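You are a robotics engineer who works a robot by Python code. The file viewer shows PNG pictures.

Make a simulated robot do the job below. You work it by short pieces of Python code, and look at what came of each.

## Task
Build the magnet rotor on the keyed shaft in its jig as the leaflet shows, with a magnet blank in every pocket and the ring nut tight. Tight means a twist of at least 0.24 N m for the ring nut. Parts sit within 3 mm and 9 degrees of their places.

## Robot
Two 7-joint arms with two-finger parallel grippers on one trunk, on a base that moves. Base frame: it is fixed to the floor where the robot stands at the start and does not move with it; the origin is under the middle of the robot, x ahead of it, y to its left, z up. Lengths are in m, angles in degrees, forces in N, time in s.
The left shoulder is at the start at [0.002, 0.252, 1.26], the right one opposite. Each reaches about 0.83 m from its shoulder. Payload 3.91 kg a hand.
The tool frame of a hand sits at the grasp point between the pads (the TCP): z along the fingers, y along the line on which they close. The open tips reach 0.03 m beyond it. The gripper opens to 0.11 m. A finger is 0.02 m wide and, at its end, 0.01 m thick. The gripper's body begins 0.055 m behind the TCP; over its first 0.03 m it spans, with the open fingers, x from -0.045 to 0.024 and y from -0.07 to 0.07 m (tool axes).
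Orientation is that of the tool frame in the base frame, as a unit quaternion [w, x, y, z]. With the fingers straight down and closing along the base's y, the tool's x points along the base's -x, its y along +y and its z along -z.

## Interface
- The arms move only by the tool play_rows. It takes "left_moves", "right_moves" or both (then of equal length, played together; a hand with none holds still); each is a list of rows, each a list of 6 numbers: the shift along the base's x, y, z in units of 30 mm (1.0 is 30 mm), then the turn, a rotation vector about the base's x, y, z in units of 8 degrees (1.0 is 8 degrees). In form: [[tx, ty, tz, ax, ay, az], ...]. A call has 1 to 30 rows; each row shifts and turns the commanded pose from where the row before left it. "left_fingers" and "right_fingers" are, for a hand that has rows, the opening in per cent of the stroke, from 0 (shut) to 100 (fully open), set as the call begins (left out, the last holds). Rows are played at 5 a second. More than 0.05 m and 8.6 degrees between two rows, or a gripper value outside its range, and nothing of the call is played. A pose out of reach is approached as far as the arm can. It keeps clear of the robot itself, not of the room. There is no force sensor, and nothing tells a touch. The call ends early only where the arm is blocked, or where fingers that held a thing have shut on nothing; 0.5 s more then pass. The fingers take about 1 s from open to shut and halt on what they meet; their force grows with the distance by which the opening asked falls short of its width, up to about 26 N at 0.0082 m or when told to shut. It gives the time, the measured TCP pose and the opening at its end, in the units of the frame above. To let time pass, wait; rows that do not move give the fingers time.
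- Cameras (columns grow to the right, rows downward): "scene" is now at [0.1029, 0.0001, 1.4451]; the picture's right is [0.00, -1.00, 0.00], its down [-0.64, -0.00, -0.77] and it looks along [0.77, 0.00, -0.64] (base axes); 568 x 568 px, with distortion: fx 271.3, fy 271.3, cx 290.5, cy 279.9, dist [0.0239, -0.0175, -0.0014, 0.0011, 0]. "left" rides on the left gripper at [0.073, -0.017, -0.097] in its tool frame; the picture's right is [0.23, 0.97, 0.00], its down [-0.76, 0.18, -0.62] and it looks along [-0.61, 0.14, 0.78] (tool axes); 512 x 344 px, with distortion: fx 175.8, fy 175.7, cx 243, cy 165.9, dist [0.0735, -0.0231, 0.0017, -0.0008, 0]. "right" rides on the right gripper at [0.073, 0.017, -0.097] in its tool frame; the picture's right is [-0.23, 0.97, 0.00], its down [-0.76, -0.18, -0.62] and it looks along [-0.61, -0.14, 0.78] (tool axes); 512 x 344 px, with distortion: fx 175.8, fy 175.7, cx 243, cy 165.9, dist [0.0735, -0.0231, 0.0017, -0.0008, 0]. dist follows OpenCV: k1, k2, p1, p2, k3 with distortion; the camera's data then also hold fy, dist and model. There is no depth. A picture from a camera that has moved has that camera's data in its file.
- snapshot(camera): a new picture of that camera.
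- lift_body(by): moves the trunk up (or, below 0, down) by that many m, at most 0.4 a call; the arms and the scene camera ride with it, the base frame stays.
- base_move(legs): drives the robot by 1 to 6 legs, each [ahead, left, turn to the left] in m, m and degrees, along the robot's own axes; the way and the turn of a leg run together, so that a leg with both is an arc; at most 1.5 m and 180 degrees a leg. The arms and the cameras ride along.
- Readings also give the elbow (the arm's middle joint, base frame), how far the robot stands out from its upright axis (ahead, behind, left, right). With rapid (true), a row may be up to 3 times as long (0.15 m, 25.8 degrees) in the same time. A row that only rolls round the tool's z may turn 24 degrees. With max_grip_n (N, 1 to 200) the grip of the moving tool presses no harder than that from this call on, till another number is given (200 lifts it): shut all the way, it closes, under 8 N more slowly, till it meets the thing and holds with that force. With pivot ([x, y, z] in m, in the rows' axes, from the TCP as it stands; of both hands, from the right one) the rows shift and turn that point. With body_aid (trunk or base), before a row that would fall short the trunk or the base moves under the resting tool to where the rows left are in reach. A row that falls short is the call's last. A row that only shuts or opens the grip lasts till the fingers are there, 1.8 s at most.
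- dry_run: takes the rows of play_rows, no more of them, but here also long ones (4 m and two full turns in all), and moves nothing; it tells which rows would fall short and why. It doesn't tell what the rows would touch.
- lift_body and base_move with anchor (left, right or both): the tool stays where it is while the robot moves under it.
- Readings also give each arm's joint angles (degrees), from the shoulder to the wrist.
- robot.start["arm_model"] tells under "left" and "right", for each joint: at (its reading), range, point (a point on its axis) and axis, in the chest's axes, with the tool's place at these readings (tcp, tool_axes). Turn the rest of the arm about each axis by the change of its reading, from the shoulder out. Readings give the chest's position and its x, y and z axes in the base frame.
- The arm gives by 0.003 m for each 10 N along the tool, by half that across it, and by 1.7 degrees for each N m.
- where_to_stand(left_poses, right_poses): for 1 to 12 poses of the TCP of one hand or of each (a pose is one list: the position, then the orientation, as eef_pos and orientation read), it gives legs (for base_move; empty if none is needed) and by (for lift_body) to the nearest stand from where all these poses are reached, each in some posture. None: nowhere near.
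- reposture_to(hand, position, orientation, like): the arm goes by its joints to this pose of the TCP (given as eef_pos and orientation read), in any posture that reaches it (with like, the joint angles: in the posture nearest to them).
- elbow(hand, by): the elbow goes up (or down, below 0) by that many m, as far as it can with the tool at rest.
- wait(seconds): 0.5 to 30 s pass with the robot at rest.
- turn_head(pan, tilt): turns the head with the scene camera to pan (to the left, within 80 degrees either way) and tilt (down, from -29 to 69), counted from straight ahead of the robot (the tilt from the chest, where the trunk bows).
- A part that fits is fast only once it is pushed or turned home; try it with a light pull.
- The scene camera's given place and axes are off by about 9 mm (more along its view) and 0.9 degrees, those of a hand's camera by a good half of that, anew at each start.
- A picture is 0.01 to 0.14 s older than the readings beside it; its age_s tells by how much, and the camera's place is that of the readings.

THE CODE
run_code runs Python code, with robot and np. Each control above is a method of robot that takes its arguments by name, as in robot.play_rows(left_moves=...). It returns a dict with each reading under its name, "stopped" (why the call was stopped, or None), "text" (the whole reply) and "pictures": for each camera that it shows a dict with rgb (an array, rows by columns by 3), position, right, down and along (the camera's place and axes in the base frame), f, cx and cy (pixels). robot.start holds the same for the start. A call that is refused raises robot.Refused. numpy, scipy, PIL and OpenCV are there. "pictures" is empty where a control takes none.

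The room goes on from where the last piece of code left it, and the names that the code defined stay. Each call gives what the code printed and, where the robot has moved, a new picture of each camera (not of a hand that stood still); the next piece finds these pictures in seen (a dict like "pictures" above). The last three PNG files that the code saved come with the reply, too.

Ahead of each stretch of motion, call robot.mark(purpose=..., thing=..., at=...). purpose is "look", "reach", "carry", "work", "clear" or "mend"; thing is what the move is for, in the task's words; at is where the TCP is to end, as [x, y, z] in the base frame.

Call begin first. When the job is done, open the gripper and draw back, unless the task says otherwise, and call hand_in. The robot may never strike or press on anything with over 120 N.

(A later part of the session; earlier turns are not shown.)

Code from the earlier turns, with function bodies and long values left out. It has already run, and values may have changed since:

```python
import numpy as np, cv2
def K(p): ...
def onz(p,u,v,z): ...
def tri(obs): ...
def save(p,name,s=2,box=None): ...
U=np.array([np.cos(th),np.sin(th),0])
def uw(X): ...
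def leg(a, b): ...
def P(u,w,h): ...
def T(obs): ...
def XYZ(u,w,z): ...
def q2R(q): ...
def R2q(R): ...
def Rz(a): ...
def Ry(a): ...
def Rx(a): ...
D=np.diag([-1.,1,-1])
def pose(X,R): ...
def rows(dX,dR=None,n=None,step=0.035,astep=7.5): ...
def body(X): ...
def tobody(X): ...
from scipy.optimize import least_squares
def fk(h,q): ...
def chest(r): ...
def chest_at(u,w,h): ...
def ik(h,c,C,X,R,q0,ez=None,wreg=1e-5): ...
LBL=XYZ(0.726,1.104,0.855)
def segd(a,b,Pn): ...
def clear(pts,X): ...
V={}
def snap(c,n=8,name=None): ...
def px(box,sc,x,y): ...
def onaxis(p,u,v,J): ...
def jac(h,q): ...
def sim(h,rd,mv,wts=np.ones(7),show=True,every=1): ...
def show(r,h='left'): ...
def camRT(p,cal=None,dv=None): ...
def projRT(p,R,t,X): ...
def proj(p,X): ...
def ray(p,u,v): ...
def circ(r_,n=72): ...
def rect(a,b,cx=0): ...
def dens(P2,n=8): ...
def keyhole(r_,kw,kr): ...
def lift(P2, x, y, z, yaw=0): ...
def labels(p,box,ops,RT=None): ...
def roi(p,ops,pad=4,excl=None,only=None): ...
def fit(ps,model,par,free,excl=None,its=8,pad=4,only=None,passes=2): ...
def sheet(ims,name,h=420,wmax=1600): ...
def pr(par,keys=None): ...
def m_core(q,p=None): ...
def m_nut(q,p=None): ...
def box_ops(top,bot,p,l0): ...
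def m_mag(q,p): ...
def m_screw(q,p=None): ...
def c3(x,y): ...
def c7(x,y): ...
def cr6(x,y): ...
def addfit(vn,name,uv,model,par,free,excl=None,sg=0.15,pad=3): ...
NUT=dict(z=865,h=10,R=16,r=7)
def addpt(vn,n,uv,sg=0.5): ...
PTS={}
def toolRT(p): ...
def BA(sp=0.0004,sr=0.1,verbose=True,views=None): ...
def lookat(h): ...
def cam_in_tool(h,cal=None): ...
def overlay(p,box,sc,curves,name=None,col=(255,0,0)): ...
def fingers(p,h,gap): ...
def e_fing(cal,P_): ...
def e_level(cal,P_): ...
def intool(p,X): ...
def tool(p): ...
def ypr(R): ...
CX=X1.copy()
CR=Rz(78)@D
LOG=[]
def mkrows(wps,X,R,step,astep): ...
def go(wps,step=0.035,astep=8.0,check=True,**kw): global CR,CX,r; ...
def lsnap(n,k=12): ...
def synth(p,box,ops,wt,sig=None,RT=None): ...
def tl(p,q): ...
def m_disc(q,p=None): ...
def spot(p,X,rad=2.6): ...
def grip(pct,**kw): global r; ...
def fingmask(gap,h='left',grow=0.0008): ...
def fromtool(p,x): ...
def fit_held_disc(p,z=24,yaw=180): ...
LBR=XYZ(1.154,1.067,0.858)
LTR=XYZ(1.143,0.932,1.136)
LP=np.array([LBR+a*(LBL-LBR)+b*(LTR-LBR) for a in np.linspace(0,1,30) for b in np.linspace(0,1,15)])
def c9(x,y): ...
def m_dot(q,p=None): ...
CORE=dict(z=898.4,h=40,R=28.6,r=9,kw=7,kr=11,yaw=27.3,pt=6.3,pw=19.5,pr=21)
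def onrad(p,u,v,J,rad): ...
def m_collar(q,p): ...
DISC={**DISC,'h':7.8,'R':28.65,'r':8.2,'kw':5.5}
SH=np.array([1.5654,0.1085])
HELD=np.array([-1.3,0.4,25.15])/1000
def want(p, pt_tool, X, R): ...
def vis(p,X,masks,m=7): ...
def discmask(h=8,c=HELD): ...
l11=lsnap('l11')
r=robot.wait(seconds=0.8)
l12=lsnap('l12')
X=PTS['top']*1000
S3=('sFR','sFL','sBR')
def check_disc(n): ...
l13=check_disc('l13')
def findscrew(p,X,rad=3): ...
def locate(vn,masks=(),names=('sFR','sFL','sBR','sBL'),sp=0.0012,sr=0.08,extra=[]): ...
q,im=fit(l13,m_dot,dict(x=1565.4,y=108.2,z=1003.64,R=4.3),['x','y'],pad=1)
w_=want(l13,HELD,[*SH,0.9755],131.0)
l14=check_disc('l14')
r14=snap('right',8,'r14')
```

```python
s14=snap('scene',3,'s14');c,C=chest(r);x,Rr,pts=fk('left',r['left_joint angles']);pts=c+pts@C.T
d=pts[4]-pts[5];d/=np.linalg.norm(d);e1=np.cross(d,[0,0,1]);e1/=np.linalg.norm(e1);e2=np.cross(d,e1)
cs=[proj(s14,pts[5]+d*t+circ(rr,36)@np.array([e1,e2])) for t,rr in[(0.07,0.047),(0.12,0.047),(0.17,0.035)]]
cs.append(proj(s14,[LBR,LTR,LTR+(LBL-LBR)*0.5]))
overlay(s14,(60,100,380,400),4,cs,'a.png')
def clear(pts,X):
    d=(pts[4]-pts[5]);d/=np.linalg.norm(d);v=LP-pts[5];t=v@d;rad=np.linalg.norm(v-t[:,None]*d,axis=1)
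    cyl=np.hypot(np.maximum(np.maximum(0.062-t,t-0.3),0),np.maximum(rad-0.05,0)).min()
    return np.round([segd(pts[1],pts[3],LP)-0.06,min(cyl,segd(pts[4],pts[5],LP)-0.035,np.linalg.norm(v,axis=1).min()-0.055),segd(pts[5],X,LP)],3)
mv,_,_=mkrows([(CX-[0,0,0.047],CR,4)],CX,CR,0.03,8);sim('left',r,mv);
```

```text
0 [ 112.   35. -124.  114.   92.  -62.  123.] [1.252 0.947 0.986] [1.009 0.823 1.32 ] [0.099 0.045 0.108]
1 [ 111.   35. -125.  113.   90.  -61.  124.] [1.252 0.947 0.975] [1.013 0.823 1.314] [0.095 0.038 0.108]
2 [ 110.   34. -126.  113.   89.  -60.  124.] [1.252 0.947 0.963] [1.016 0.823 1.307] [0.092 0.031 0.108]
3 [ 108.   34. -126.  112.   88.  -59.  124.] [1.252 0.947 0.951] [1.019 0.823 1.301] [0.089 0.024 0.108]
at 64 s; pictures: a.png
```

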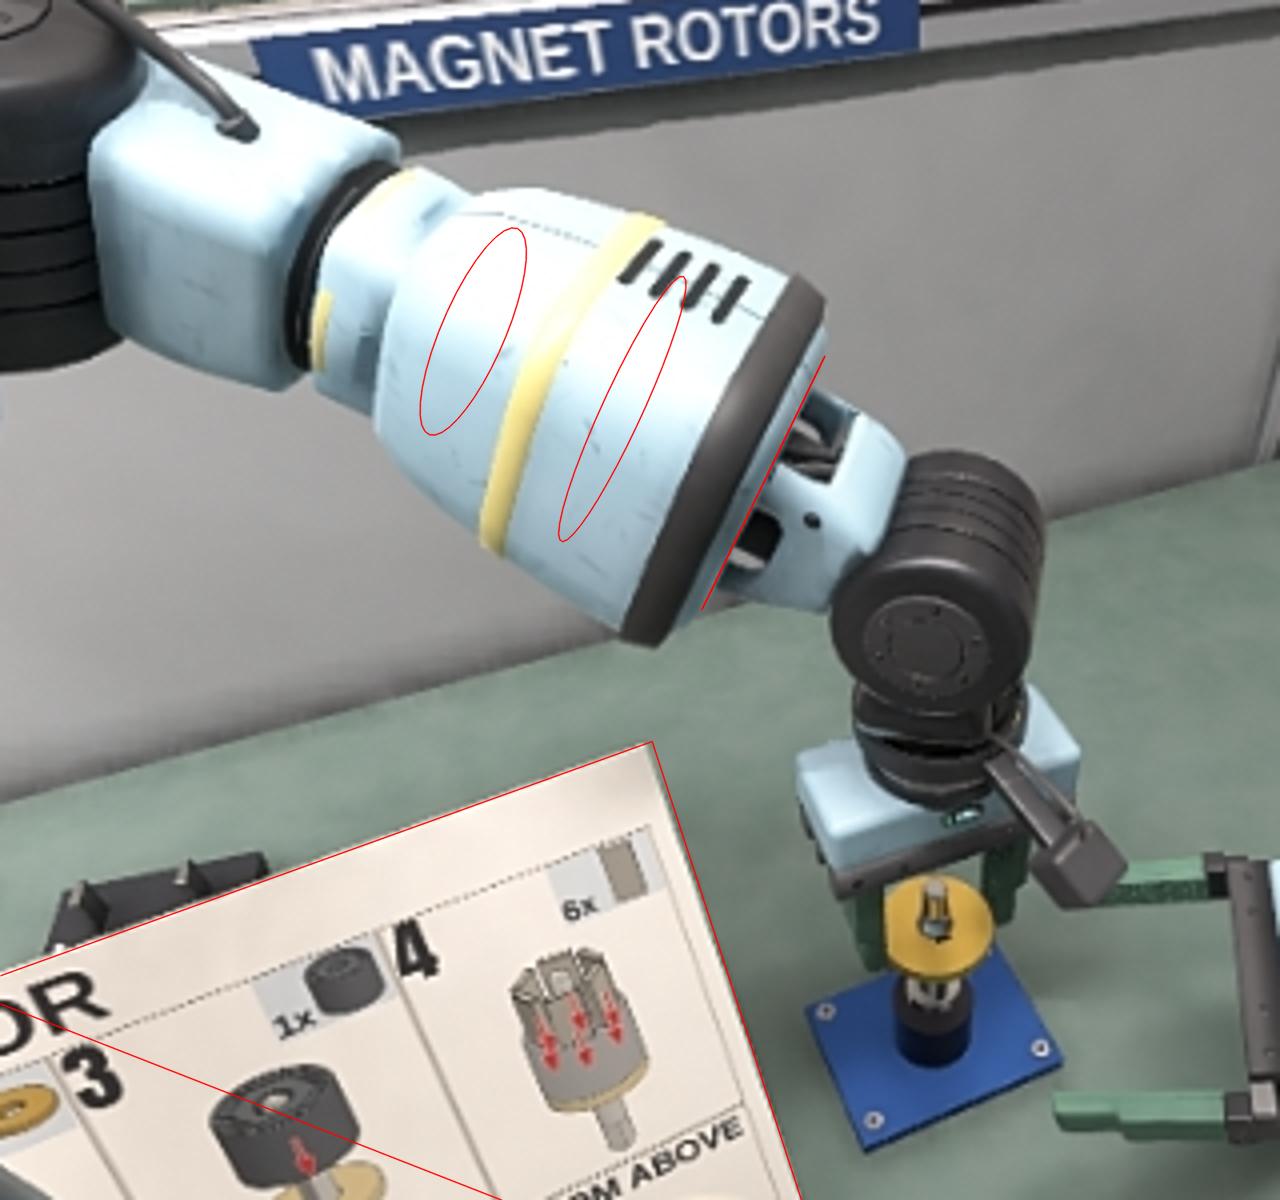

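```python
def clear(pts,X):
    d=(pts[4]-pts[5]);d/=np.linalg.norm(d);v=LP-pts[5];t=v@d;rad=np.linalg.norm(v-t[:,None]*d,axis=1)
    cyl=np.hypot(np.maximum(np.maximum(0.073-t,t-0.3),0),np.maximum(rad-np.interp(t,[0.09,0.14,0.19,0.21],[0.069,0.063,0.05,0.045]),0)).min()
    return np.round([segd(pts[1],pts[3],LP)-0.06,min(cyl,segd(pts[4],pts[5],LP)-0.035,np.linalg.norm(v,axis=1).min()-0.055),segd(pts[5],X,LP)],3)
r=robot.elbow(hand='left',by=0.06);show(r)
mv,_,_=mkrows([(CX-[0,0,0.046],CR,4)],CX,CR,0.03,8);o=sim('left',r,mv)
assert o[-1][1][1]>0.025
go([(CX-[0,0,0.045],CR,6)])
l15=lsnap('l15',8);locate('l15',names=('sFR','sFL'));print(fromtool(l15,HELD)*1000)
r15=snap('right',8,'r15');save(l15,'a.png',8,(190,80,320,210));save(r15,'b.png',6,(170,0,350,180))
```

```text
65.2 None left [1.2532 0.9459 0.9987] ypr [130.61  -0.25  -0.26] gap 0.0572 [124.3, 27.6, -138.2, 114.3, 101.6, -50.2, 120.8] elbow [1.033 0.848 1.383] [-0.515, -0.001]
0 [ 123.   27. -139.  114.  100.  -49.  122.] [1.253 0.944 0.987] [1.036 0.847 1.374] [0.125 0.045 0.108]
1 [ 122.   26. -139.  113.   99.  -48.  122.] [1.253 0.944 0.976] [1.041 0.846 1.368] [0.123 0.037 0.108]
2 [ 120.   26. -140.  113.   98.  -47.  123.] [1.253 0.944 0.964] [1.046 0.846 1.361] [0.12  0.029 0.108]
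3 [ 119.   25. -141.  112.   96.  -46.  124.] [1.253 0.944 0.953] [1.05  0.846 1.354] [0.117 0.021 0.108]
Traceback (most recent call last):
  File "code44", line 8, in <module>
    assert o[-1][1][1]>0.025
           ^^^^^^^^^^^^^^^^^
AssertionError
at 65 s; pictures: scene
```

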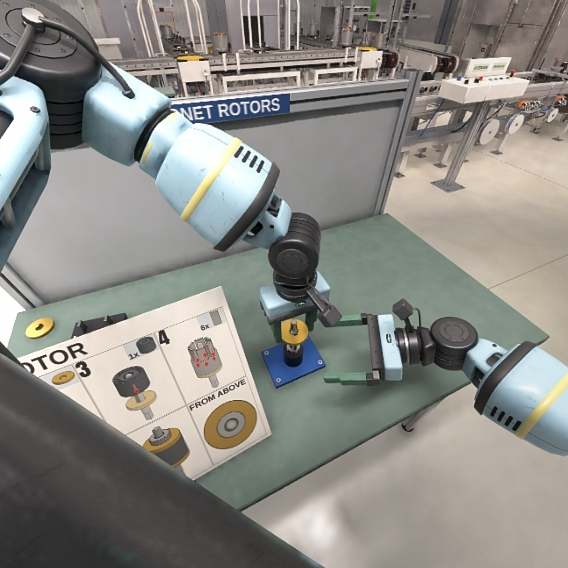

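```python
go([(CX-[0,0,0.044],CR,4)])
l15=lsnap('l15',8);locate('l15',names=('sFR','sFL'));print(fromtool(l15,HELD)*1000)
r15=snap('right',8,'r15');save(l15,'a.png',8,(190,80,320,210));save(r15,'b.png',6,(170,0,350,180))
```

```text
66.5 None left [1.2536 0.9457 0.9539] ypr [130.71  -0.41  -0.06] gap 0.0572 [114.8, 28.9, -134.8, 111.9, 92.6, -51.6, 124.7] elbow [1.039 0.835 1.334] [-0.515, -0.001]
   meas-cmd mm [ 0.7 -1.  -1.8]
   snap-cmd l15 [ 1.6 -1.6 -1.7] [130.78  -0.48   0.08]
   located l15 ['sFR', 'sFL'] res 0.02 dv [ 0.09  0.11 -0.49] tcp [1567.64  107.9   954.39] [130.77  -0.48   0.09] true-cmd [ 1.73 -1.79 -1.26]
[1566.3215  108.7589  929.2522]
at 66 s; pictures: scene, left, a.png, b.png
```

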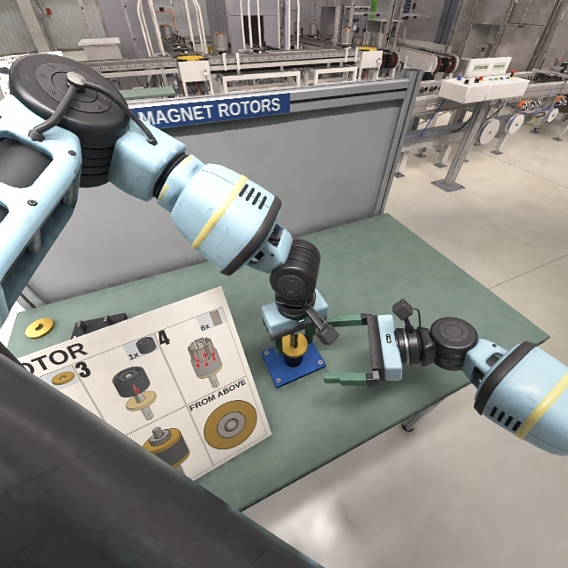

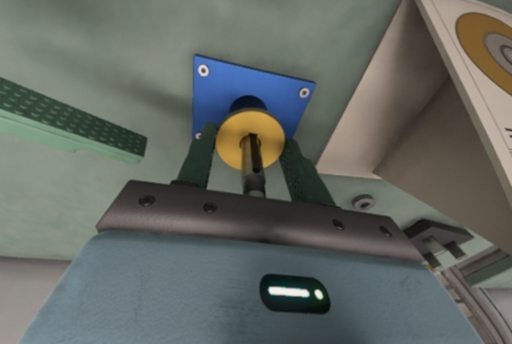

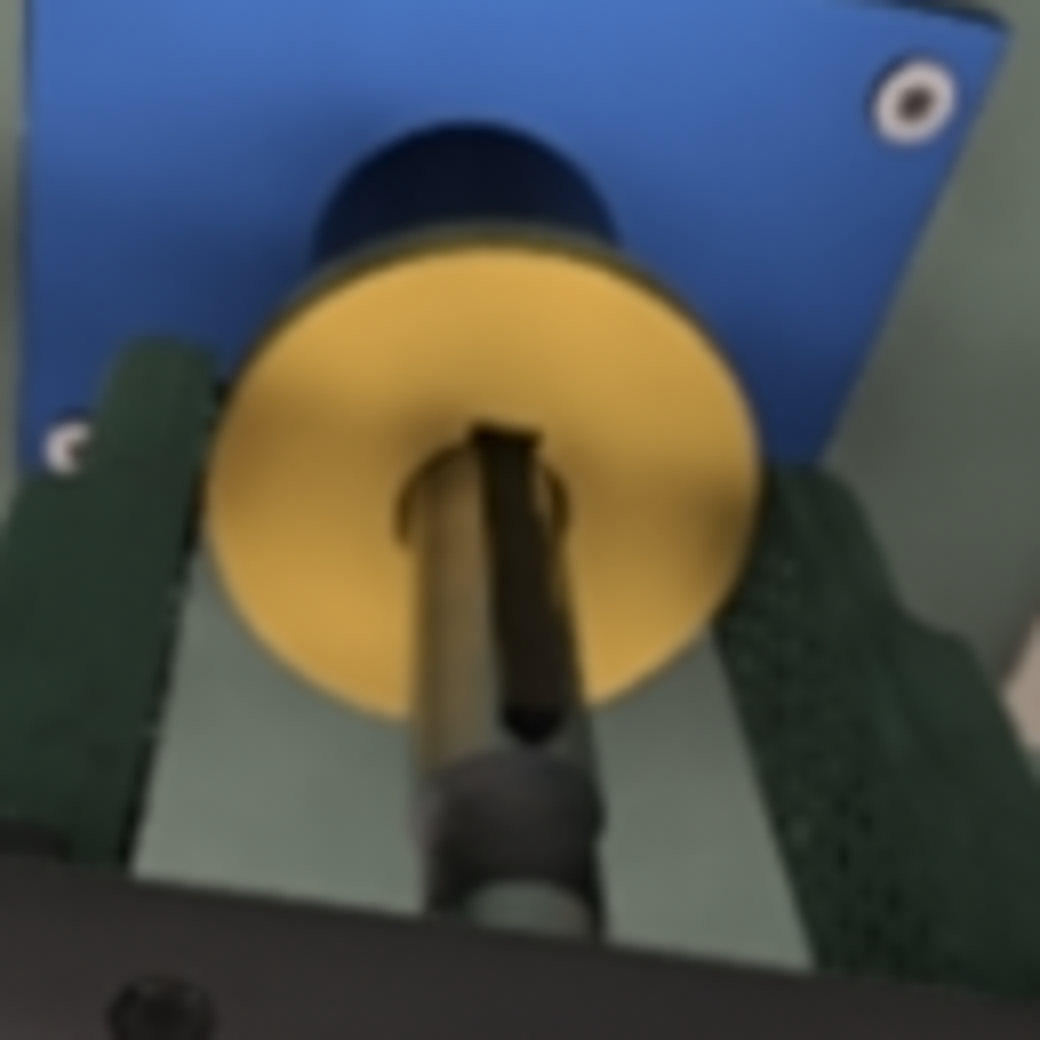

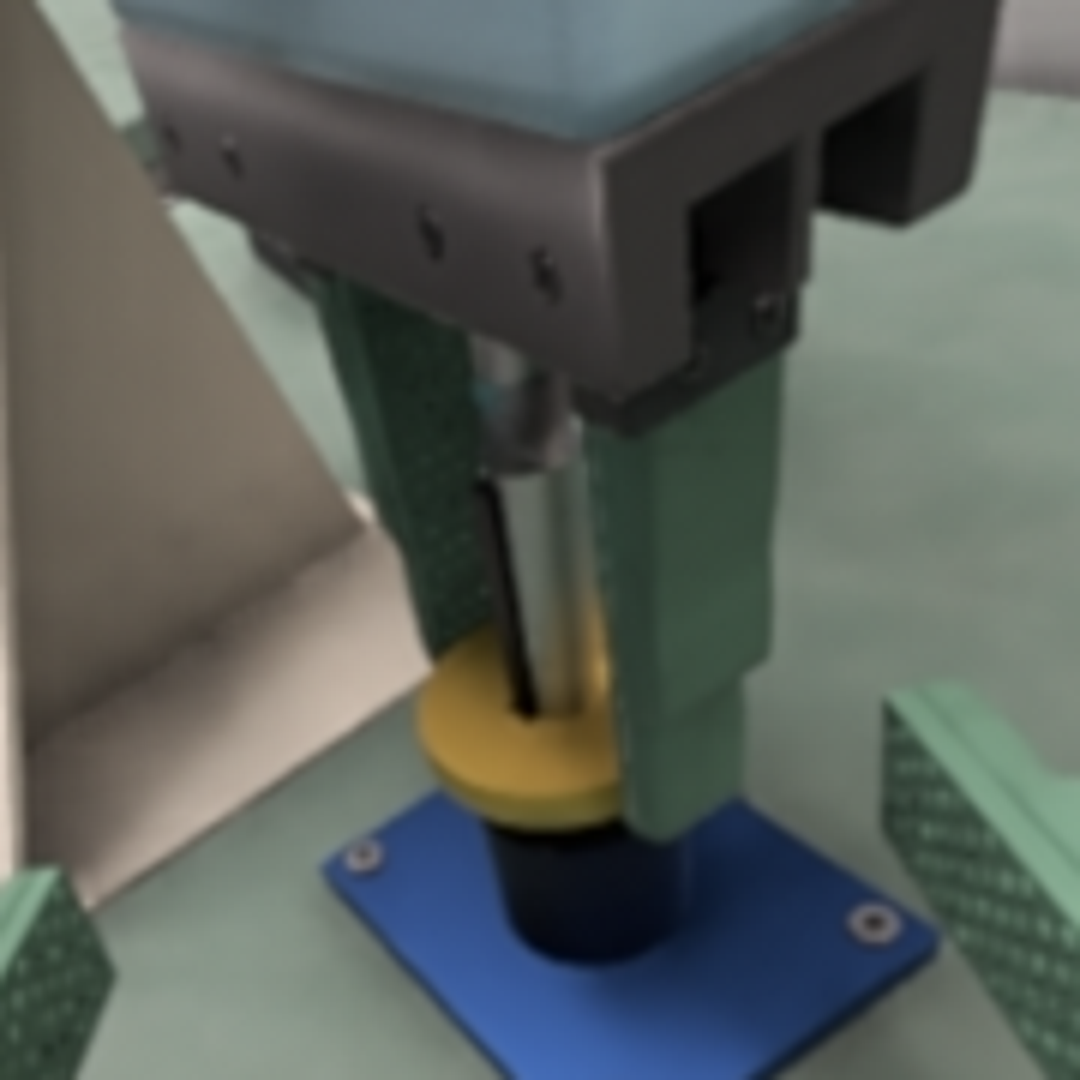

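```python
robot.mark(purpose="clear",thing="first end disc",at=[*SH,1.06])
grip(68)
PC=PTS['core']
robot.mark(purpose="reach",thing="rotor core",at=[PC[0],PC[1],0.908])
go([(np.r_[CX[:2],1.05],131,3),(XYZ(1.245,0.88,1.065),137,2),(XYZ(1.17,0.785,1.04),152,4),(np.r_[PC[:2],0.975]+0.02*U,175,4),(np.r_[PC[:2],0.942],177.5,2)])
l16=lsnap('l16');r16=snap('right',12,'r16');locate('r16',names=S3)
save(l16,'a.png',8,(160,80,330,210));save(r16,'b.png',6,(170,0,350,180))
q,im=fit(r16,m_disc,{**DISC,'x':1565.5,'y':108.6,'z':927,'yaw':311.5},['z','x','y'],excl=[cv2.convexHull(proj(r16,np.r_[lift(circ(12),1565.5,108.6,925),lift(circ(12),1565.5,108.6,1000)]).astype(np.float32))[:,0]],pad=2);print(pr(q))
```

```text
67.2 None left [1.2537 0.9482 0.9542] ypr [130.71  -0.41  -0.06] gap 0.0752 [114.9, 28.8, -134.7, 111.8, 92.9, -51.7, 124.5] elbow [1.039 0.835 1.334] [-0.515, -0.001]
70.5 None left [1.0375 0.7595 0.9414] ypr [177.36   0.33  -0.47] gap 0.0752 [106.1, 79.4, -124.0, 110.0, 82.7, -65.8, 127.4] elbow [0.764 0.836 1.261] [-0.515, -0.001]
   meas-cmd mm [ 1.9 -1.8 -0.6]
   snap-cmd l16 [ 1.7 -2.1  0.6] [177.62   0.19  -0.45]
   located r16 ['sFR', 'sFL', 'sBR'] res 0.02 dv [ 0.18  1.92 -0.47] tcp [1661.62  108.    964.94] [11.99 74.76  0.89] true-cmd 
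{'z': 935.6, 'h': 7.8, 'R': 28.65, 'r': 8.2, 'kw': 5.5, 'kr': 10.87, 'yaw': 311.5, 'x': 1572.92, 'y': 108.31, 'rms': 7.47, 'c': 1.03, 'ck': 0.94}
at 71 s; pictures: scene, left, a.png, b.png
```

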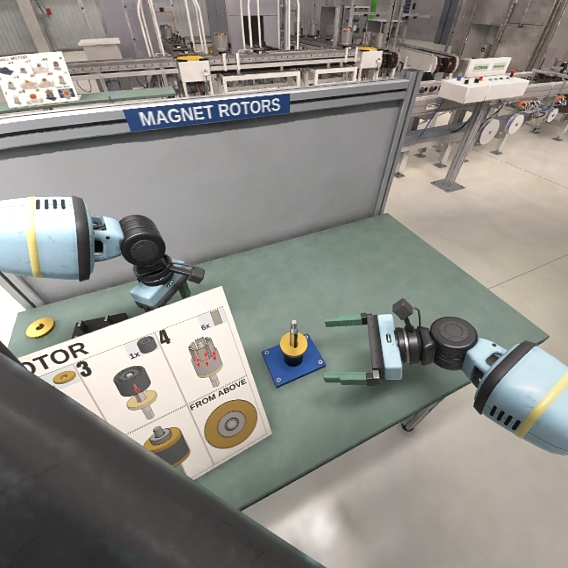

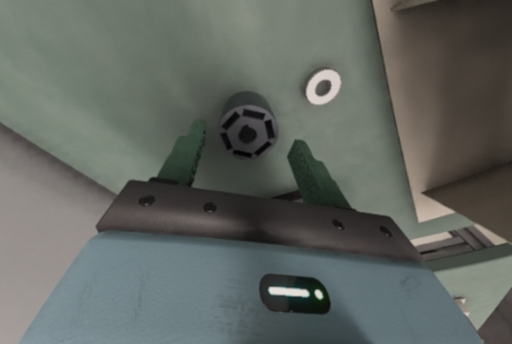

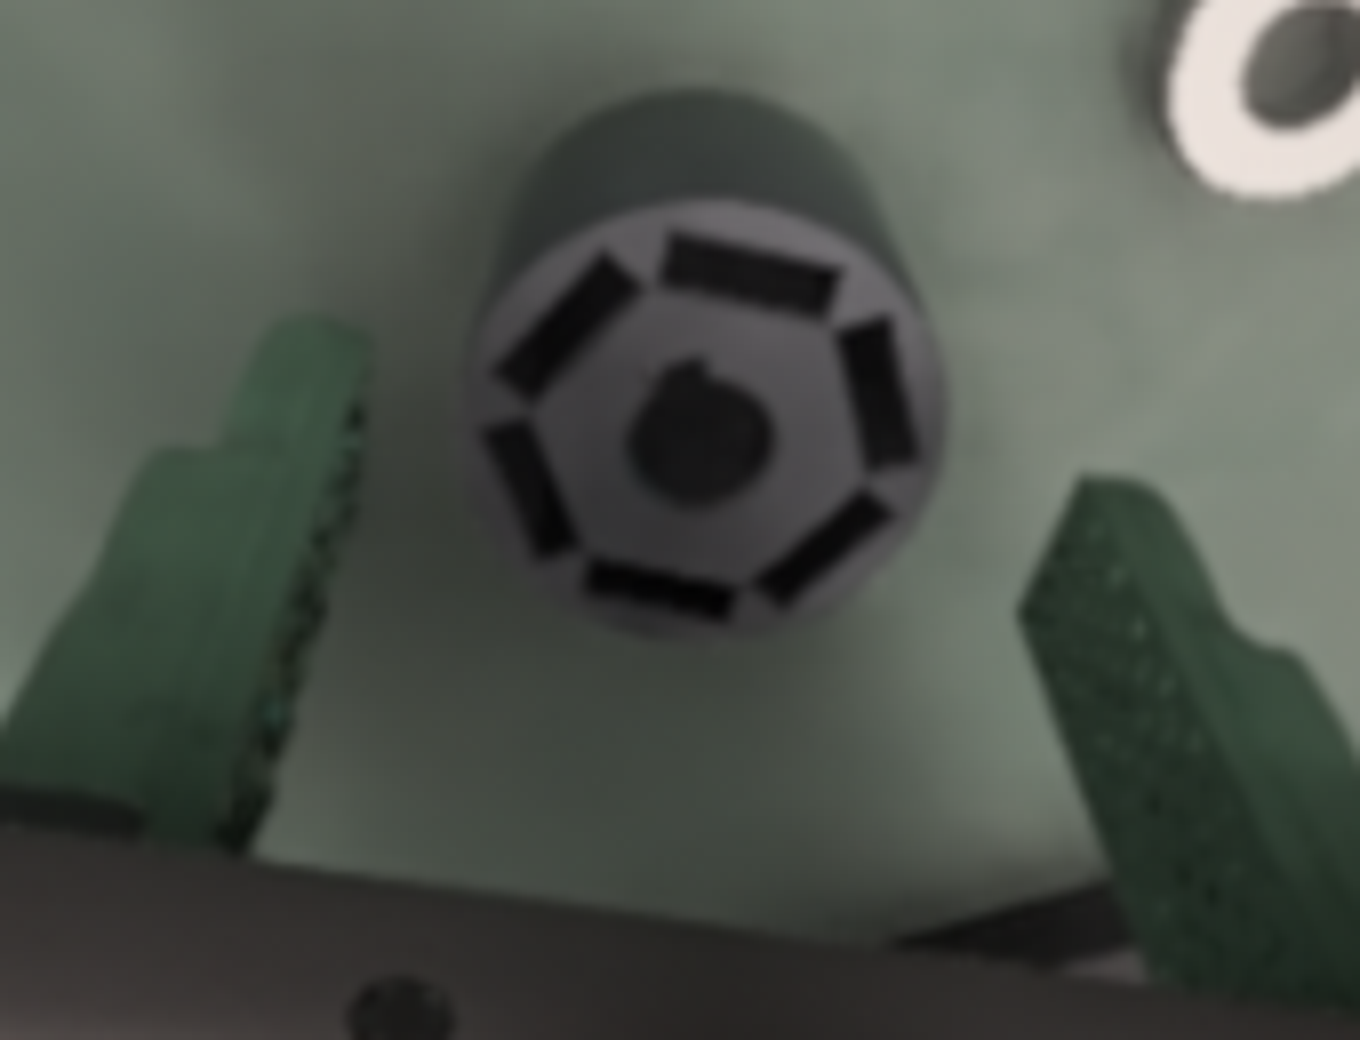

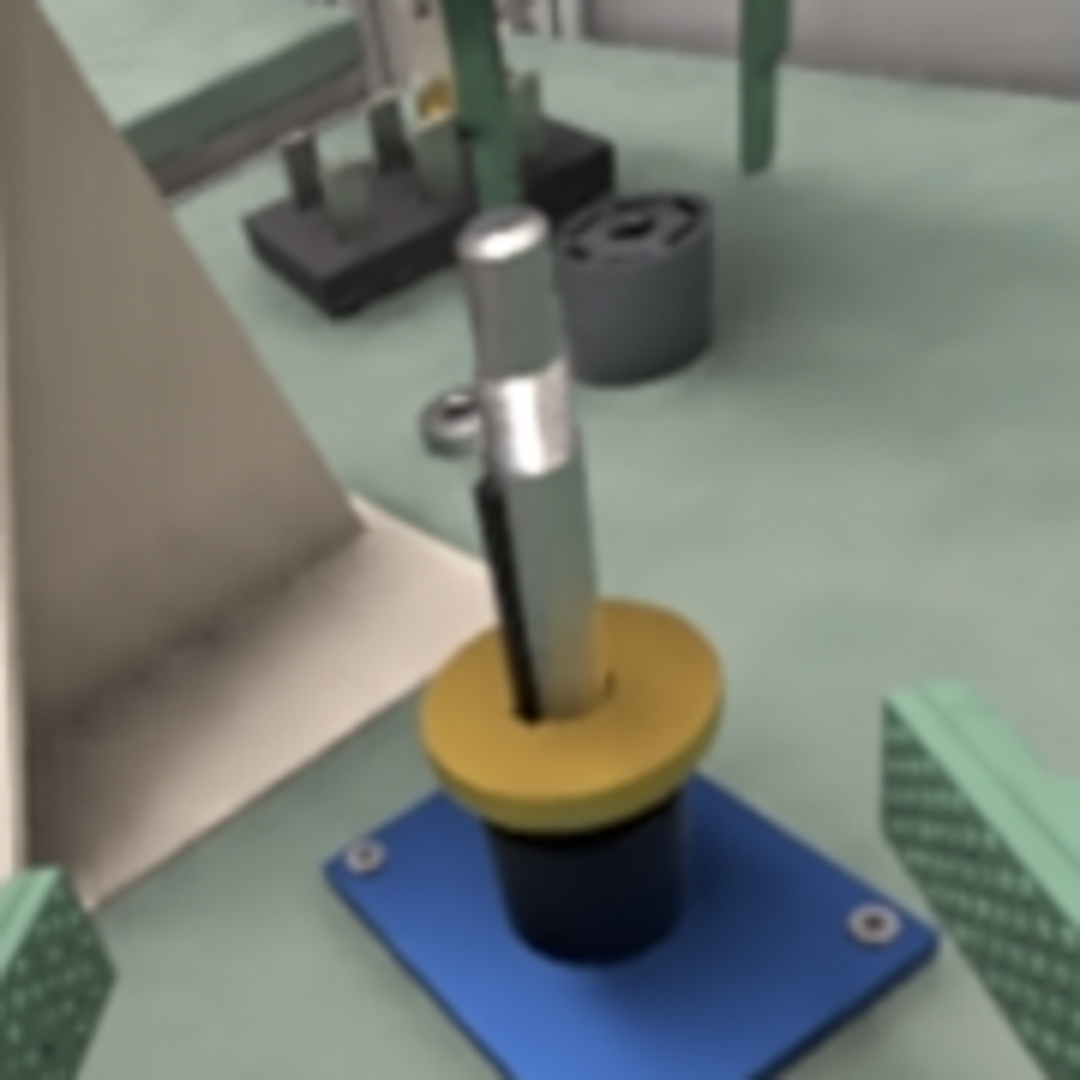

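```python
ims=[];DEG={0:3,2:5,5:2,3:1,4:0,1:2}
q=addfit('l16','core',px((160,80),8,700,440),m_core,{**CORE,'z':898.1},['x','y','R','yaw','pr','pw','pt','h','r']);qc=q
qn=addfit('l16','nut',(323,87.5),m_nut,{**NUT,'z':868.2,'R':15.7,'h':9},['x','y','R','r','h'],sg=0.2)
print(pr(fit(l16,m_core,{**qc,'pyaw':30},['pyaw','yaw','kw','kr'])[0]))
BA(sp=0.001,sr=0.08,views=[v for v in V if v not in('r10','r11','r12','r16','l11','l12','l13','l14')])
sheet(ims,'a.png',800)
qc,_=fit(l16,m_core,{**qc,'z':PTS['core'][2]*1000},['x','y','R','yaw','pr','pw','pt','h']);print(pr(qc),tl(l16,qc),qc['yaw']-ypr(tool(l16)[0])[0])
```

```text
l16 core {'h': 40.13, 'R': 28.3, 'r': 8.7, 'yaw': 27.0, 'pt': 6.74, 'pw': 19.69, 'pr': 20.93, 'x': 1277.66, 'y': 108.2, 'rms': 1.83}
l16 nut {'h': 11.36, 'R': 15.08, 'r': 7.38, 'x': 1322.77, 'y': 44.13, 'rms': 3.37}
{'z': 898.1, 'h': 40.13, 'R': 28.3, 'r': 8.7, 'kw': 6.59, 'kr': 10.75, 'yaw': 26.6, 'pt': 6.74, 'pw': 19.69, 'pr': 20.93, 'x': 1277.66, 'y': 108.2, 'rms': 1.89, 'pyaw': 30.39}
left [-7.23  1.01 -5.93] [-0.32  0.62  0.82] sd [0.36 0.38 0.44] [0.12 0.11 0.08]
right [-2.95  0.8   1.  ] [ 0.25  0.01 -0.25] sd [0.41 0.39 0.47] [0.13 0.12 0.09]
scene [-0.47 -1.1  18.43] [-0.05 -0.04 -0.53] sd [3.37 3.79 4.08] [0.34 0.29 0.28]
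l10 [-0.02  0.09 -1.13] [ 0.01 -0.01  0.  ] rms 0.03 3
l15 [ 0.26  0.03 -0.13] [0.   0.   0.01] rms 0.0 2
l16 [-0.58 -1.3  -0.41] [ 0.03 -0.01 -0.03] rms 0.05 2
l4 [ 0.03 -0.15 -0.57] [ 0.03 -0.02 -0.  ] rms 0.17 14
l5 [-0.19 -1.07  1.73] [-0.02  0.08  0.06] rms 0.14 15
l6 [ 0.33 -0.03 -0.45] [-0.   -0.03  0.  ] rms 0.15 12
l7 [ 0.59 -0.17 -0.06] [0.   0.01 0.  ] rms 0.01 1
l9 [-0.08  0.33 -0.36] [-0.02  0.02  0.02] rms 0.1 8
r4 [ 1.04 -0.02 -1.23] [0.03 0.06 0.03] rms 0.09 2
r5 [ 0.56 -0.13  0.4 ] [-0.01  0.01  0.  ] rms 0.19 5
r6 [-0.18  0.58 -0.23] [ 0.   -0.03 -0.05] rms 0.13 5
r9 [0.14 0.29 0.05] [-0.01 -0.    0.01] rms 0.01 3
s4 [-0.12 -0.27  2.77] [-0.01 -0.01 -0.09] rms 0.13 6
core [1279.1  109.1  898. ] [0.6 0.5 0.7]
d1 [950.1   0.8 864.5] [0.8 0.8 1.2]
d2 [1015.8  -87.2  864.6] [0.7 0.7 1.2]
m1 [1173.3  -19.1  905.4] [0.6 0.6 0.8]
m2 [1126.9  -50.5  905.4] [0.6 0.6 0.8]
m3 [1148.6   18.3  905.3] [0.6 0.6 0.8]
m4 [1102.   -13.3  905.3] [0.7 0.6 0.8]
m5 [1123.6   55.5  905.3] [0.7 0.7 0.8]
m6 [1076.8   24.4  905.2] [0.6 0.7 0.8]
nut [1324.3   45.3  868.4] [0.6 0.5 0.7]
plate [1434.2   85.3  861.7] [0.8 0.6 0.9]
rk1 [1211.8  -29.2  878.6] [0.8 0.7 1.3]
rk2 [1120.   -90.9  876.7] [0.8 0.7 1.5]
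rk3 [1039.2   31.9  880.1] [0.9 1.  1.7]
sBL [1505.2  101.2  871.6] [0.6 0.5 0.8]
sBR [1579.5  168.1  871.5] [0.5 0.5 0.8]
sFL [1551.8   49.2  871.4] [0.5 0.5 0.8]
sFR [1626.1  116.   871.6] [0.5 0.5 0.8]
tc [842.1  19.  855.1] [1.8 1.2 2.3]
top [1565.2  108.2 1003.4] [0.6 0.4 0.7]
cost 44.63488275795463 130
{'z': 897.98, 'h': 40.52, 'R': 28.24, 'r': 8.7, 'kw': 7.0, 'kr': 11.0, 'yaw': 27.0, 'pt': 6.71, 'pw': 19.66, 'pr': 20.89, 'x': 1279.12, 'y': 109.1, 'rms': 1.89} [-3.39 -0.58 44.13] -150.63754375165604
at 71 s; pictures: a.png
```

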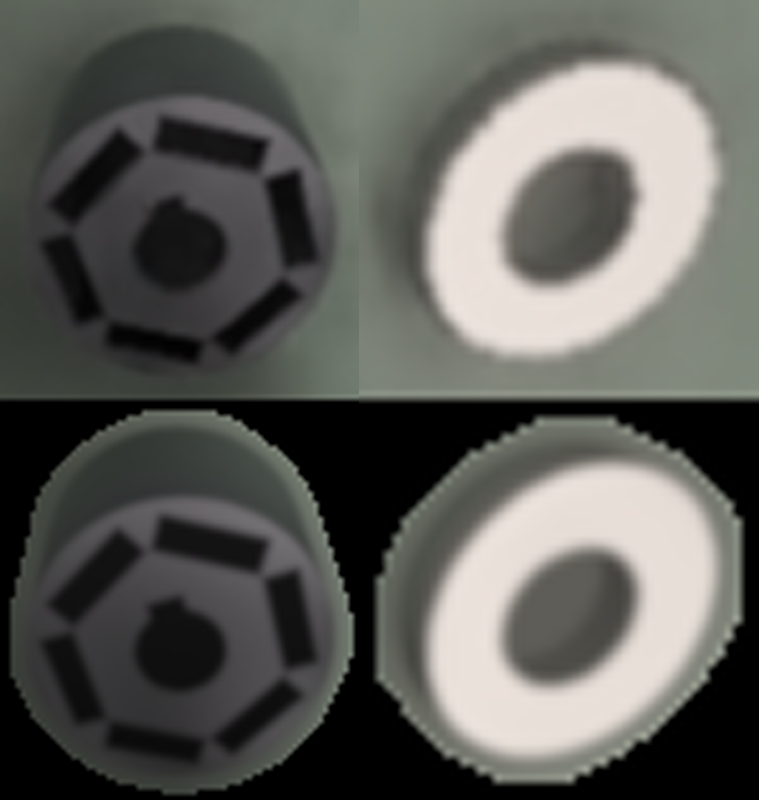

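```python
CORE={**qc,'R':28.4,'pr':21.0}
go([(CX+CR@np.array([-3.0,-0.6,34])/1000,177.3,3)])
grip(0)
l17=lsnap('l17',8)
def fit_held_core(p,z=10,yaw=209.4,ex=[]):
    X=fromtool(p,[0,0,z/1000])*1000;ps=ypr(tool(p)[0])[0]
    q,im=fit(p,m_core,{**CORE,'x':X[0],'y':X[1],'z':X[2],'yaw':ps+yaw},['x','y','z','yaw'],pad=2,excl=fingmask(0.0572)+ex,its=12)
    print('held core',tl(p,q),'yaw rel',round(q['yaw']-ps,2),'rms',round(q['rms'],2));return tl(p,q)/1000,q['yaw']-ps,im
HC,YC,im=fit_held_core(l17);sheet(im,'a.png',700)
assert 0.053<r['left_finger_gap']<0.059 and np.abs(HC[:2]).max()<0.003
psj=311.6-YC
robot.mark(purpose="carry",thing="rotor core",at=[*SH,0.978])
OFF=np.array([0.6,-1.9,1.0])/1000
Xh=np.r_[SH,1.0036+0.040+0.014]-Rz(psj)@D@HC-OFF
go([(CX+[0,0,0.05],177,2),(XYZ(1.17,0.78,1.05),145,5),(XYZ(1.245,0.87,1.08),115,4),(Xh,psj,4)])
l18=lsnap('l18');r18=snap('right',8,'r18');save(l18,'b.png',6,(130,0,370,200))
HC,YC,im=fit_held_core(l18)
```

```text
71.7 None left [1.0356 0.7565 0.9073] ypr [177.36   0.22  -0.46] gap 0.0752 [101.3, 76.8, -125.1, 106.8, 81.3, -60.1, 127.7] elbow [0.778 0.83  1.254] [-0.515, -0.001]
   meas-cmd mm [ 1.4 -1.6 -0.7]
72.7 None left [1.0357 0.7566 0.9073] ypr [177.02   0.22  -0.35] gap 0.0575 [101.2, 76.7, -125.0, 106.8, 81.4, -60.2, 127.2] elbow [0.778 0.83  1.254] [-0.515, -0.001]
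   snap-cmd l17 [ 2.2 -3.2  0.9] [177.12   0.06  -0.31]
held core [-1.65  0.33 10.21] yaw rel 209.66 rms 1.68
76.1 None left [1.2506 0.9462 1.0659] ypr [101.77  -0.31  -0.19] gap 0.0575 [111.3, 41.2, -108.2, 116.6, 95.7, -77.5, 93.0] elbow [0.976 0.814 1.317] [-0.515, -0.001]
   meas-cmd mm [-0.9 -2.5 -0.9]
   snap-cmd l18 [-0.5 -2.4  0.5] [101.85  -0.31  -0.13]
held core [-1.38  0.36  9.68] yaw rel 209.7 rms 6.95
at 76 s; pictures: scene, left, a.png, b.png
```

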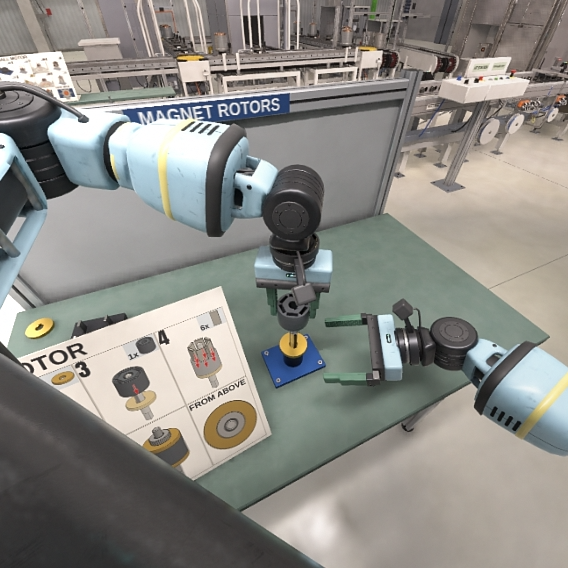

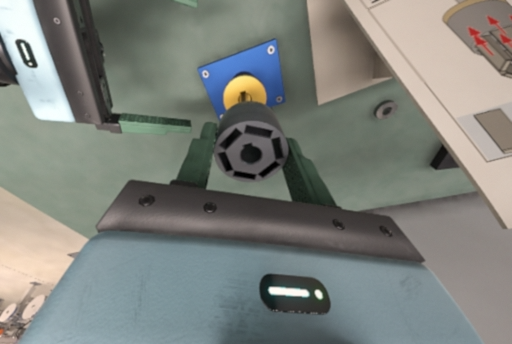

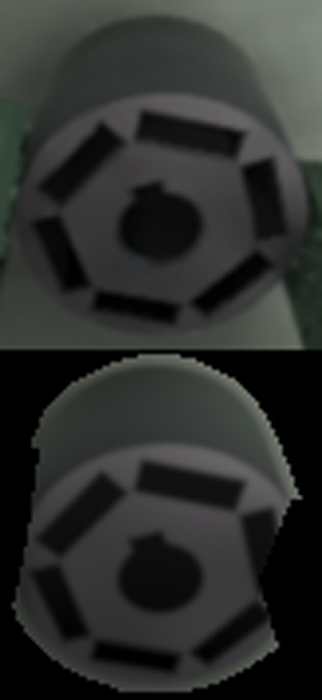

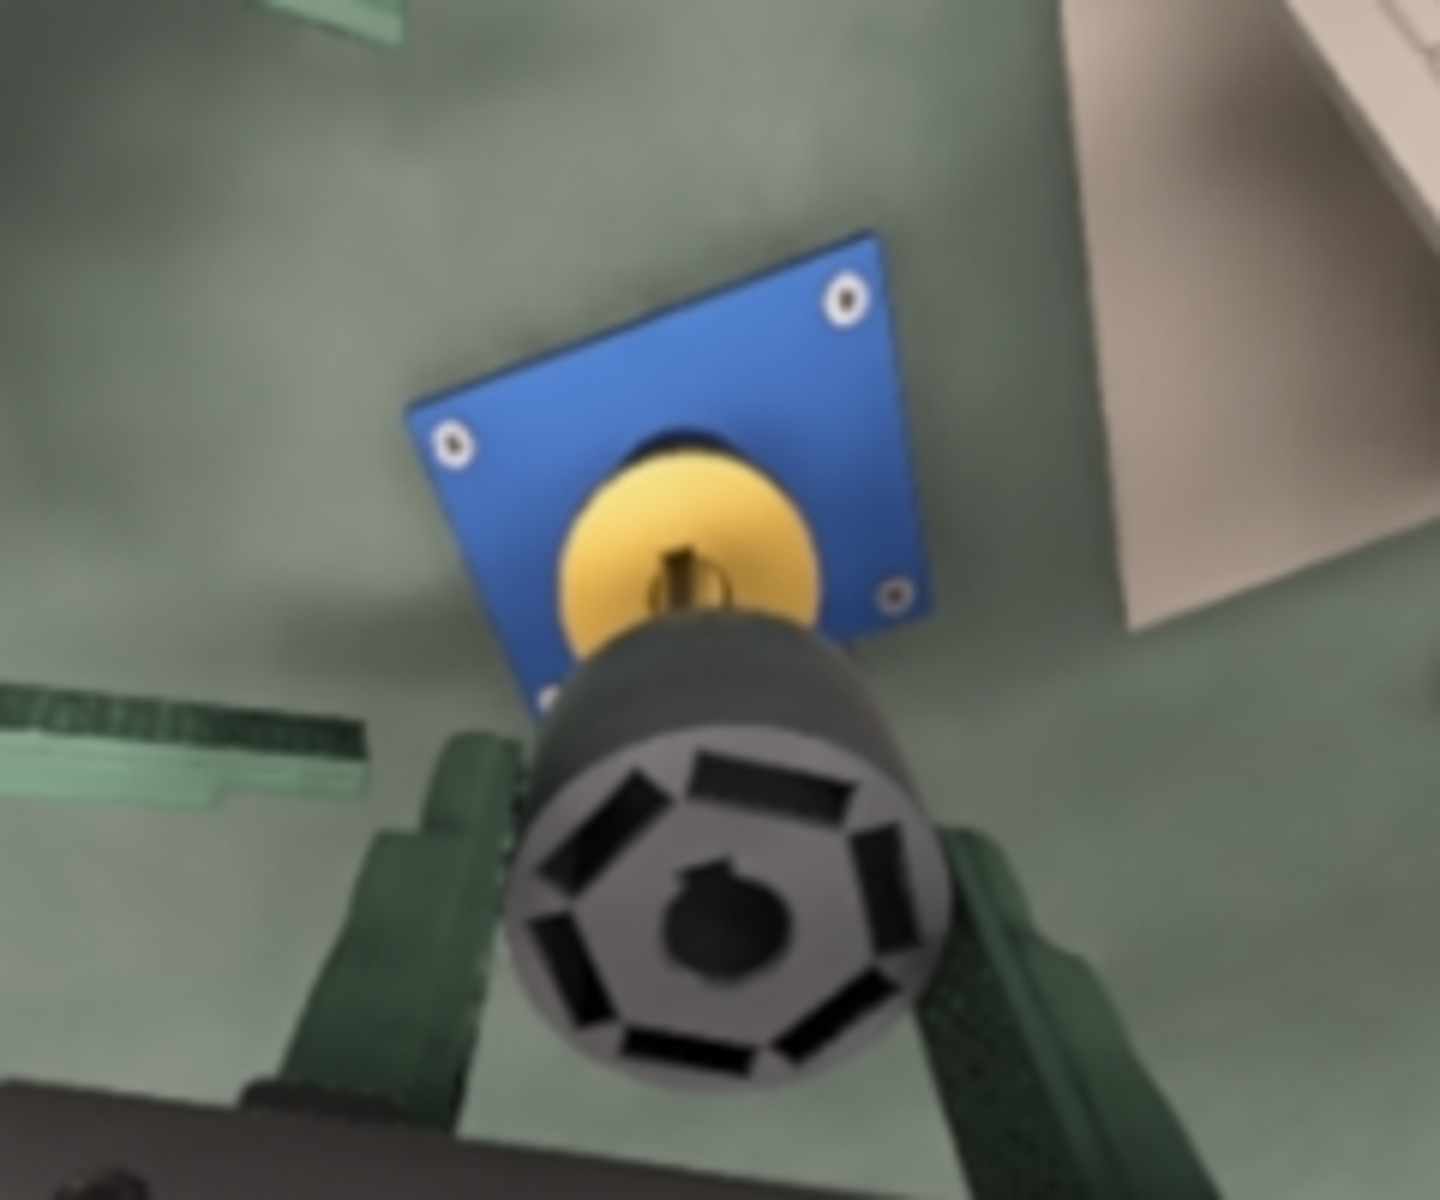

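```python
def m_coretop(q,p=None):
    a=(q['x'],q['y']);z=q['z']
    return [('poly',3,lift(rect(q['pt'],q['pw'],q['pr']),*a,z,q['yaw']+30+60*i)) for i in range(6)]+[('poly',3,lift(keyhole(q['r'],q['kw'],q['kr']),*a,z,q['yaw']))]
only_top=lambda q:lift(circ(26.5),q['x'],q['y'],q['z'])
for p in(l17,l18):
    X=fromtool(p,[-.0016,.0003,.0102])*1000;ps=ypr(tool(p)[0])[0]
    q,im=fit(p,m_coretop,{**CORE,'x':X[0],'y':X[1],'z':X[2],'yaw':ps+209.6},['x','y','z','yaw','pt','pw'],pad=0,only=only_top);print(tl(p,q),q['yaw']-ps,q['rms'])
HC=tl(p,q)/1000;HCB=HC+[0,0,0.04]
S3L=('sFR','sFL','sBL');locate('l18',names=S3L);print(fromtool(l18,HCB)*1000)
SH=np.array([1.5653,0.1085])
r=robot.elbow(hand='left',by=0.08);show(r)
go([want(l18,HCB,[*SH,1.010],psj)+(1,),want(l18,HCB,[*SH,0.993],psj)+(2,)])
l19=lsnap('l19',8);locate('l19',names=S3L);print(fromtool(l19,HCB)*1000)
r19=snap('right',8,'r19');save(r19,'b.png',6,(170,0,350,180))
```

```text
[-1.59  0.32 10.15] 209.6720753430469 2.1553213596343994
[-1.25  0.32  9.48] 209.67418430543668 3.2718491554260254
   located l18 ['sFR', 'sFL', 'sBL'] res 0.1 dv [ 0.58 -0.57 -0.01] tcp [1564.58  105.72 1066.9 ] [101.88  -0.3   -0.11] true-cmd [-0.89 -3.13  0.09]
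[1564.0443  107.1539 1017.4286]
77.3 None left [1.2507 0.9459 1.0663] ypr [101.93  -0.31  -0.19] gap 0.0575 [129.3, 33.1, -130.5, 116.5, 106.8, -60.3, 89.4] elbow [0.997 0.843 1.4  ] [-0.515, -0.001]
78.5 None left [1.2543 0.9448 1.0414] ypr [102.02   0.27  -0.22] gap 0.0575 [122.7, 34.5, -127.1, 115.2, 101.8, -62.0, 90.9] elbow [1.    0.832 1.37 ] [-0.515, -0.001]
   meas-cmd mm [-0.3 -0.7 -1. ]
   snap-cmd l19 [ 0.3 -0.7 -1.4] [102.02   0.12  -0.27]
   located l19 ['sFR', 'sFL', 'sBL'] res 0.04 dv [ 1.23  0.19 -1.24] tcp [1566.14  108.63 1042.05] [102.04   0.13  -0.25] true-cmd [-0.62 -1.85 -0.34]
[1565.8005  109.7139  992.5654]
at 79 s; pictures: scene, left, b.png
```

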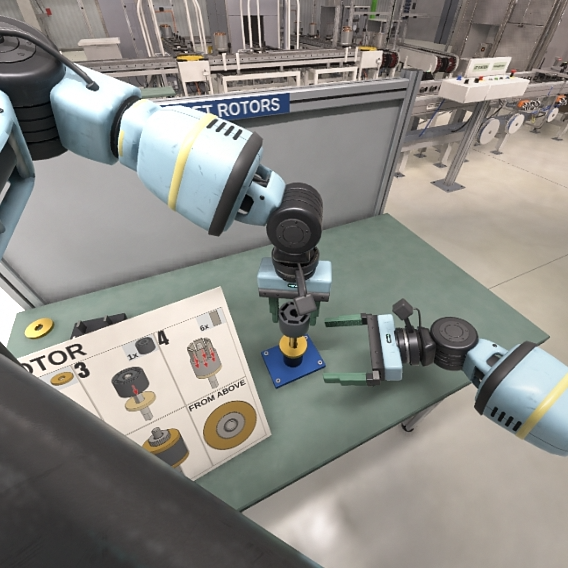

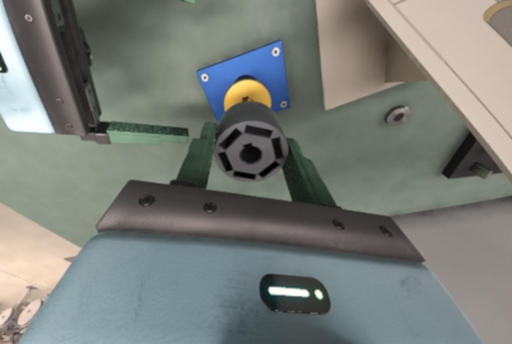

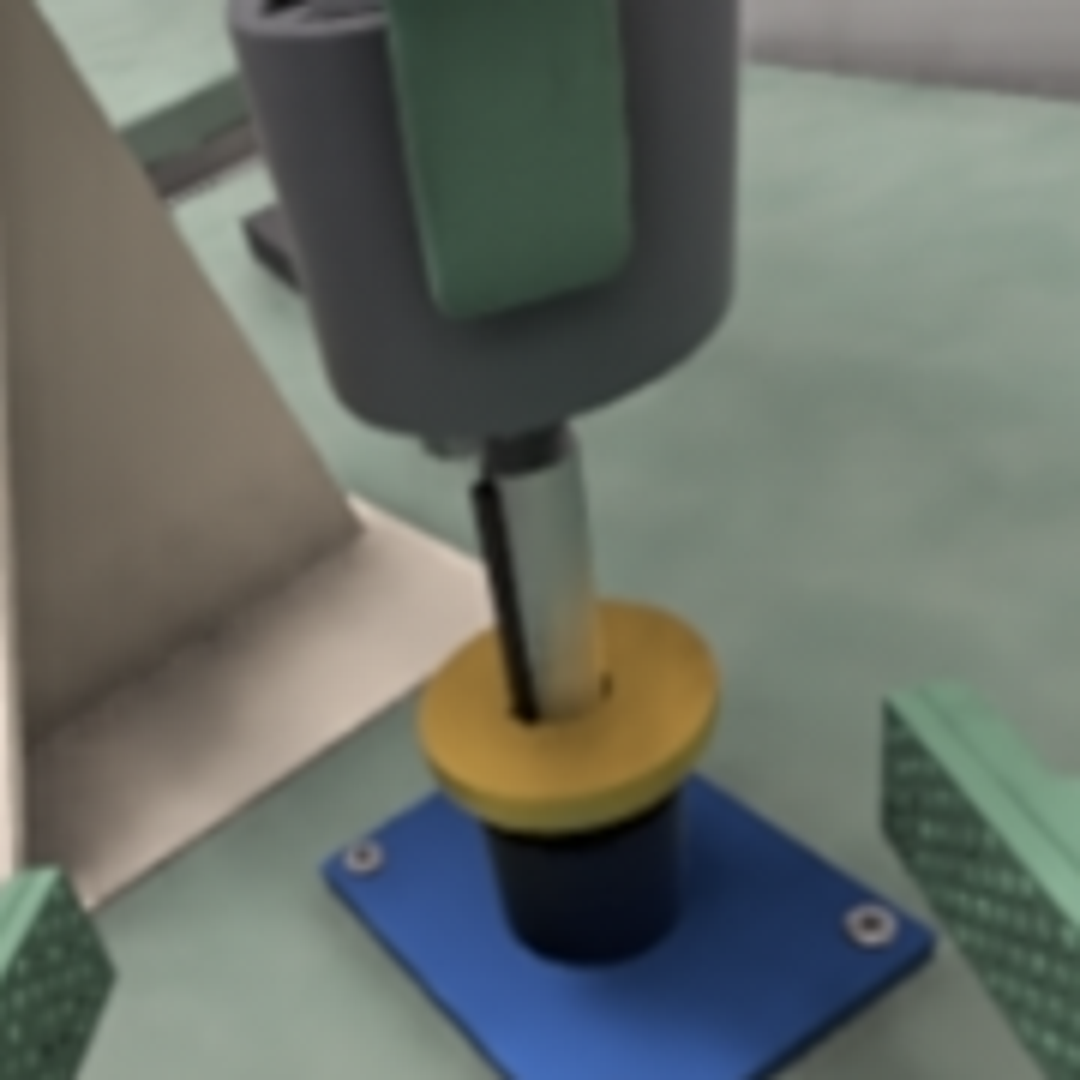

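```python
go([want(l19,HCB,[*SH,0.990],psj)+(1,),want(l19,HCB,[*SH,0.977],psj)+(2,),want(l19,HCB,[*SH,0.967],psj)+(3,)])
l20=lsnap('l20',8);locate('l20',names=S3L);print(fromtool(l20,HCB)*1000)
def held_core(p,ex=[]):
    X=fromtool(p,HC)*1000;ps=ypr(tool(p)[0])[0]
    q,im=fit(p,m_coretop,{**CORE,'x':X[0],'y':X[1],'z':X[2],'yaw':ps+209.6},['x','y','z','yaw'],pad=0,only=only_top,excl=ex);print('core in hand',tl(p,q),q['yaw']-ps,q['rms']);return tl(p,q)/1000
held_core(l20)
r20=snap('right',8,'r20');save(r20,'b.png',6,(170,0,350,180))
mv,_,_=mkrows([(CX-[0,0,0.04],CR,4)],CX,CR,0.03,8);o=sim('left',r,mv)
```

```text
80.0 None left [1.2524 0.9468 1.0147] ypr [101.93  -0.02   0.16] gap 0.0575 [116.8, 35.1, -125.0, 114.8, 96.4, -62.8, 93.2] elbow [1.007 0.83  1.347] [-0.515, -0.001]
   meas-cmd mm [-0.1 -2.1 -2.1]
   snap-cmd l20 [ 0.3 -2.7 -0.6] [101.94  -0.02   0.18]
   located l20 ['sFR', 'sFL', 'sBL'] res 0.07 dv [0.38 0.34 0.44] tcp [1566.09  106.77 1016.07] [102.01  -0.03   0.19] true-cmd [-0.4  -2.42 -0.75]
[1565.3568  107.9242  966.5898]
core in hand [-1.33  0.32  9.52] 209.51259691125796 12.291093826293945
0 [ 116.   35. -126.  114.   95.  -62.   94.] [1.252 0.946 1.006] [1.007 0.825 1.339] [0.108 0.044 0.108]
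1 [ 115.   34. -126.  114.   94.  -61.   94.] [1.252 0.946 0.996] [1.01  0.825 1.334] [0.106 0.036 0.108]
2 [ 114.   34. -127.  114.   93.  -60.   94.] [1.252 0.946 0.986] [1.013 0.825 1.328] [0.103 0.029 0.108]
3 [ 112.   34. -127.  113.   92.  -59.   95.] [1.252 0.946 0.976] [1.016 0.824 1.323] [0.101 0.022 0.108]
at 80 s; pictures: scene, left, b.png
```

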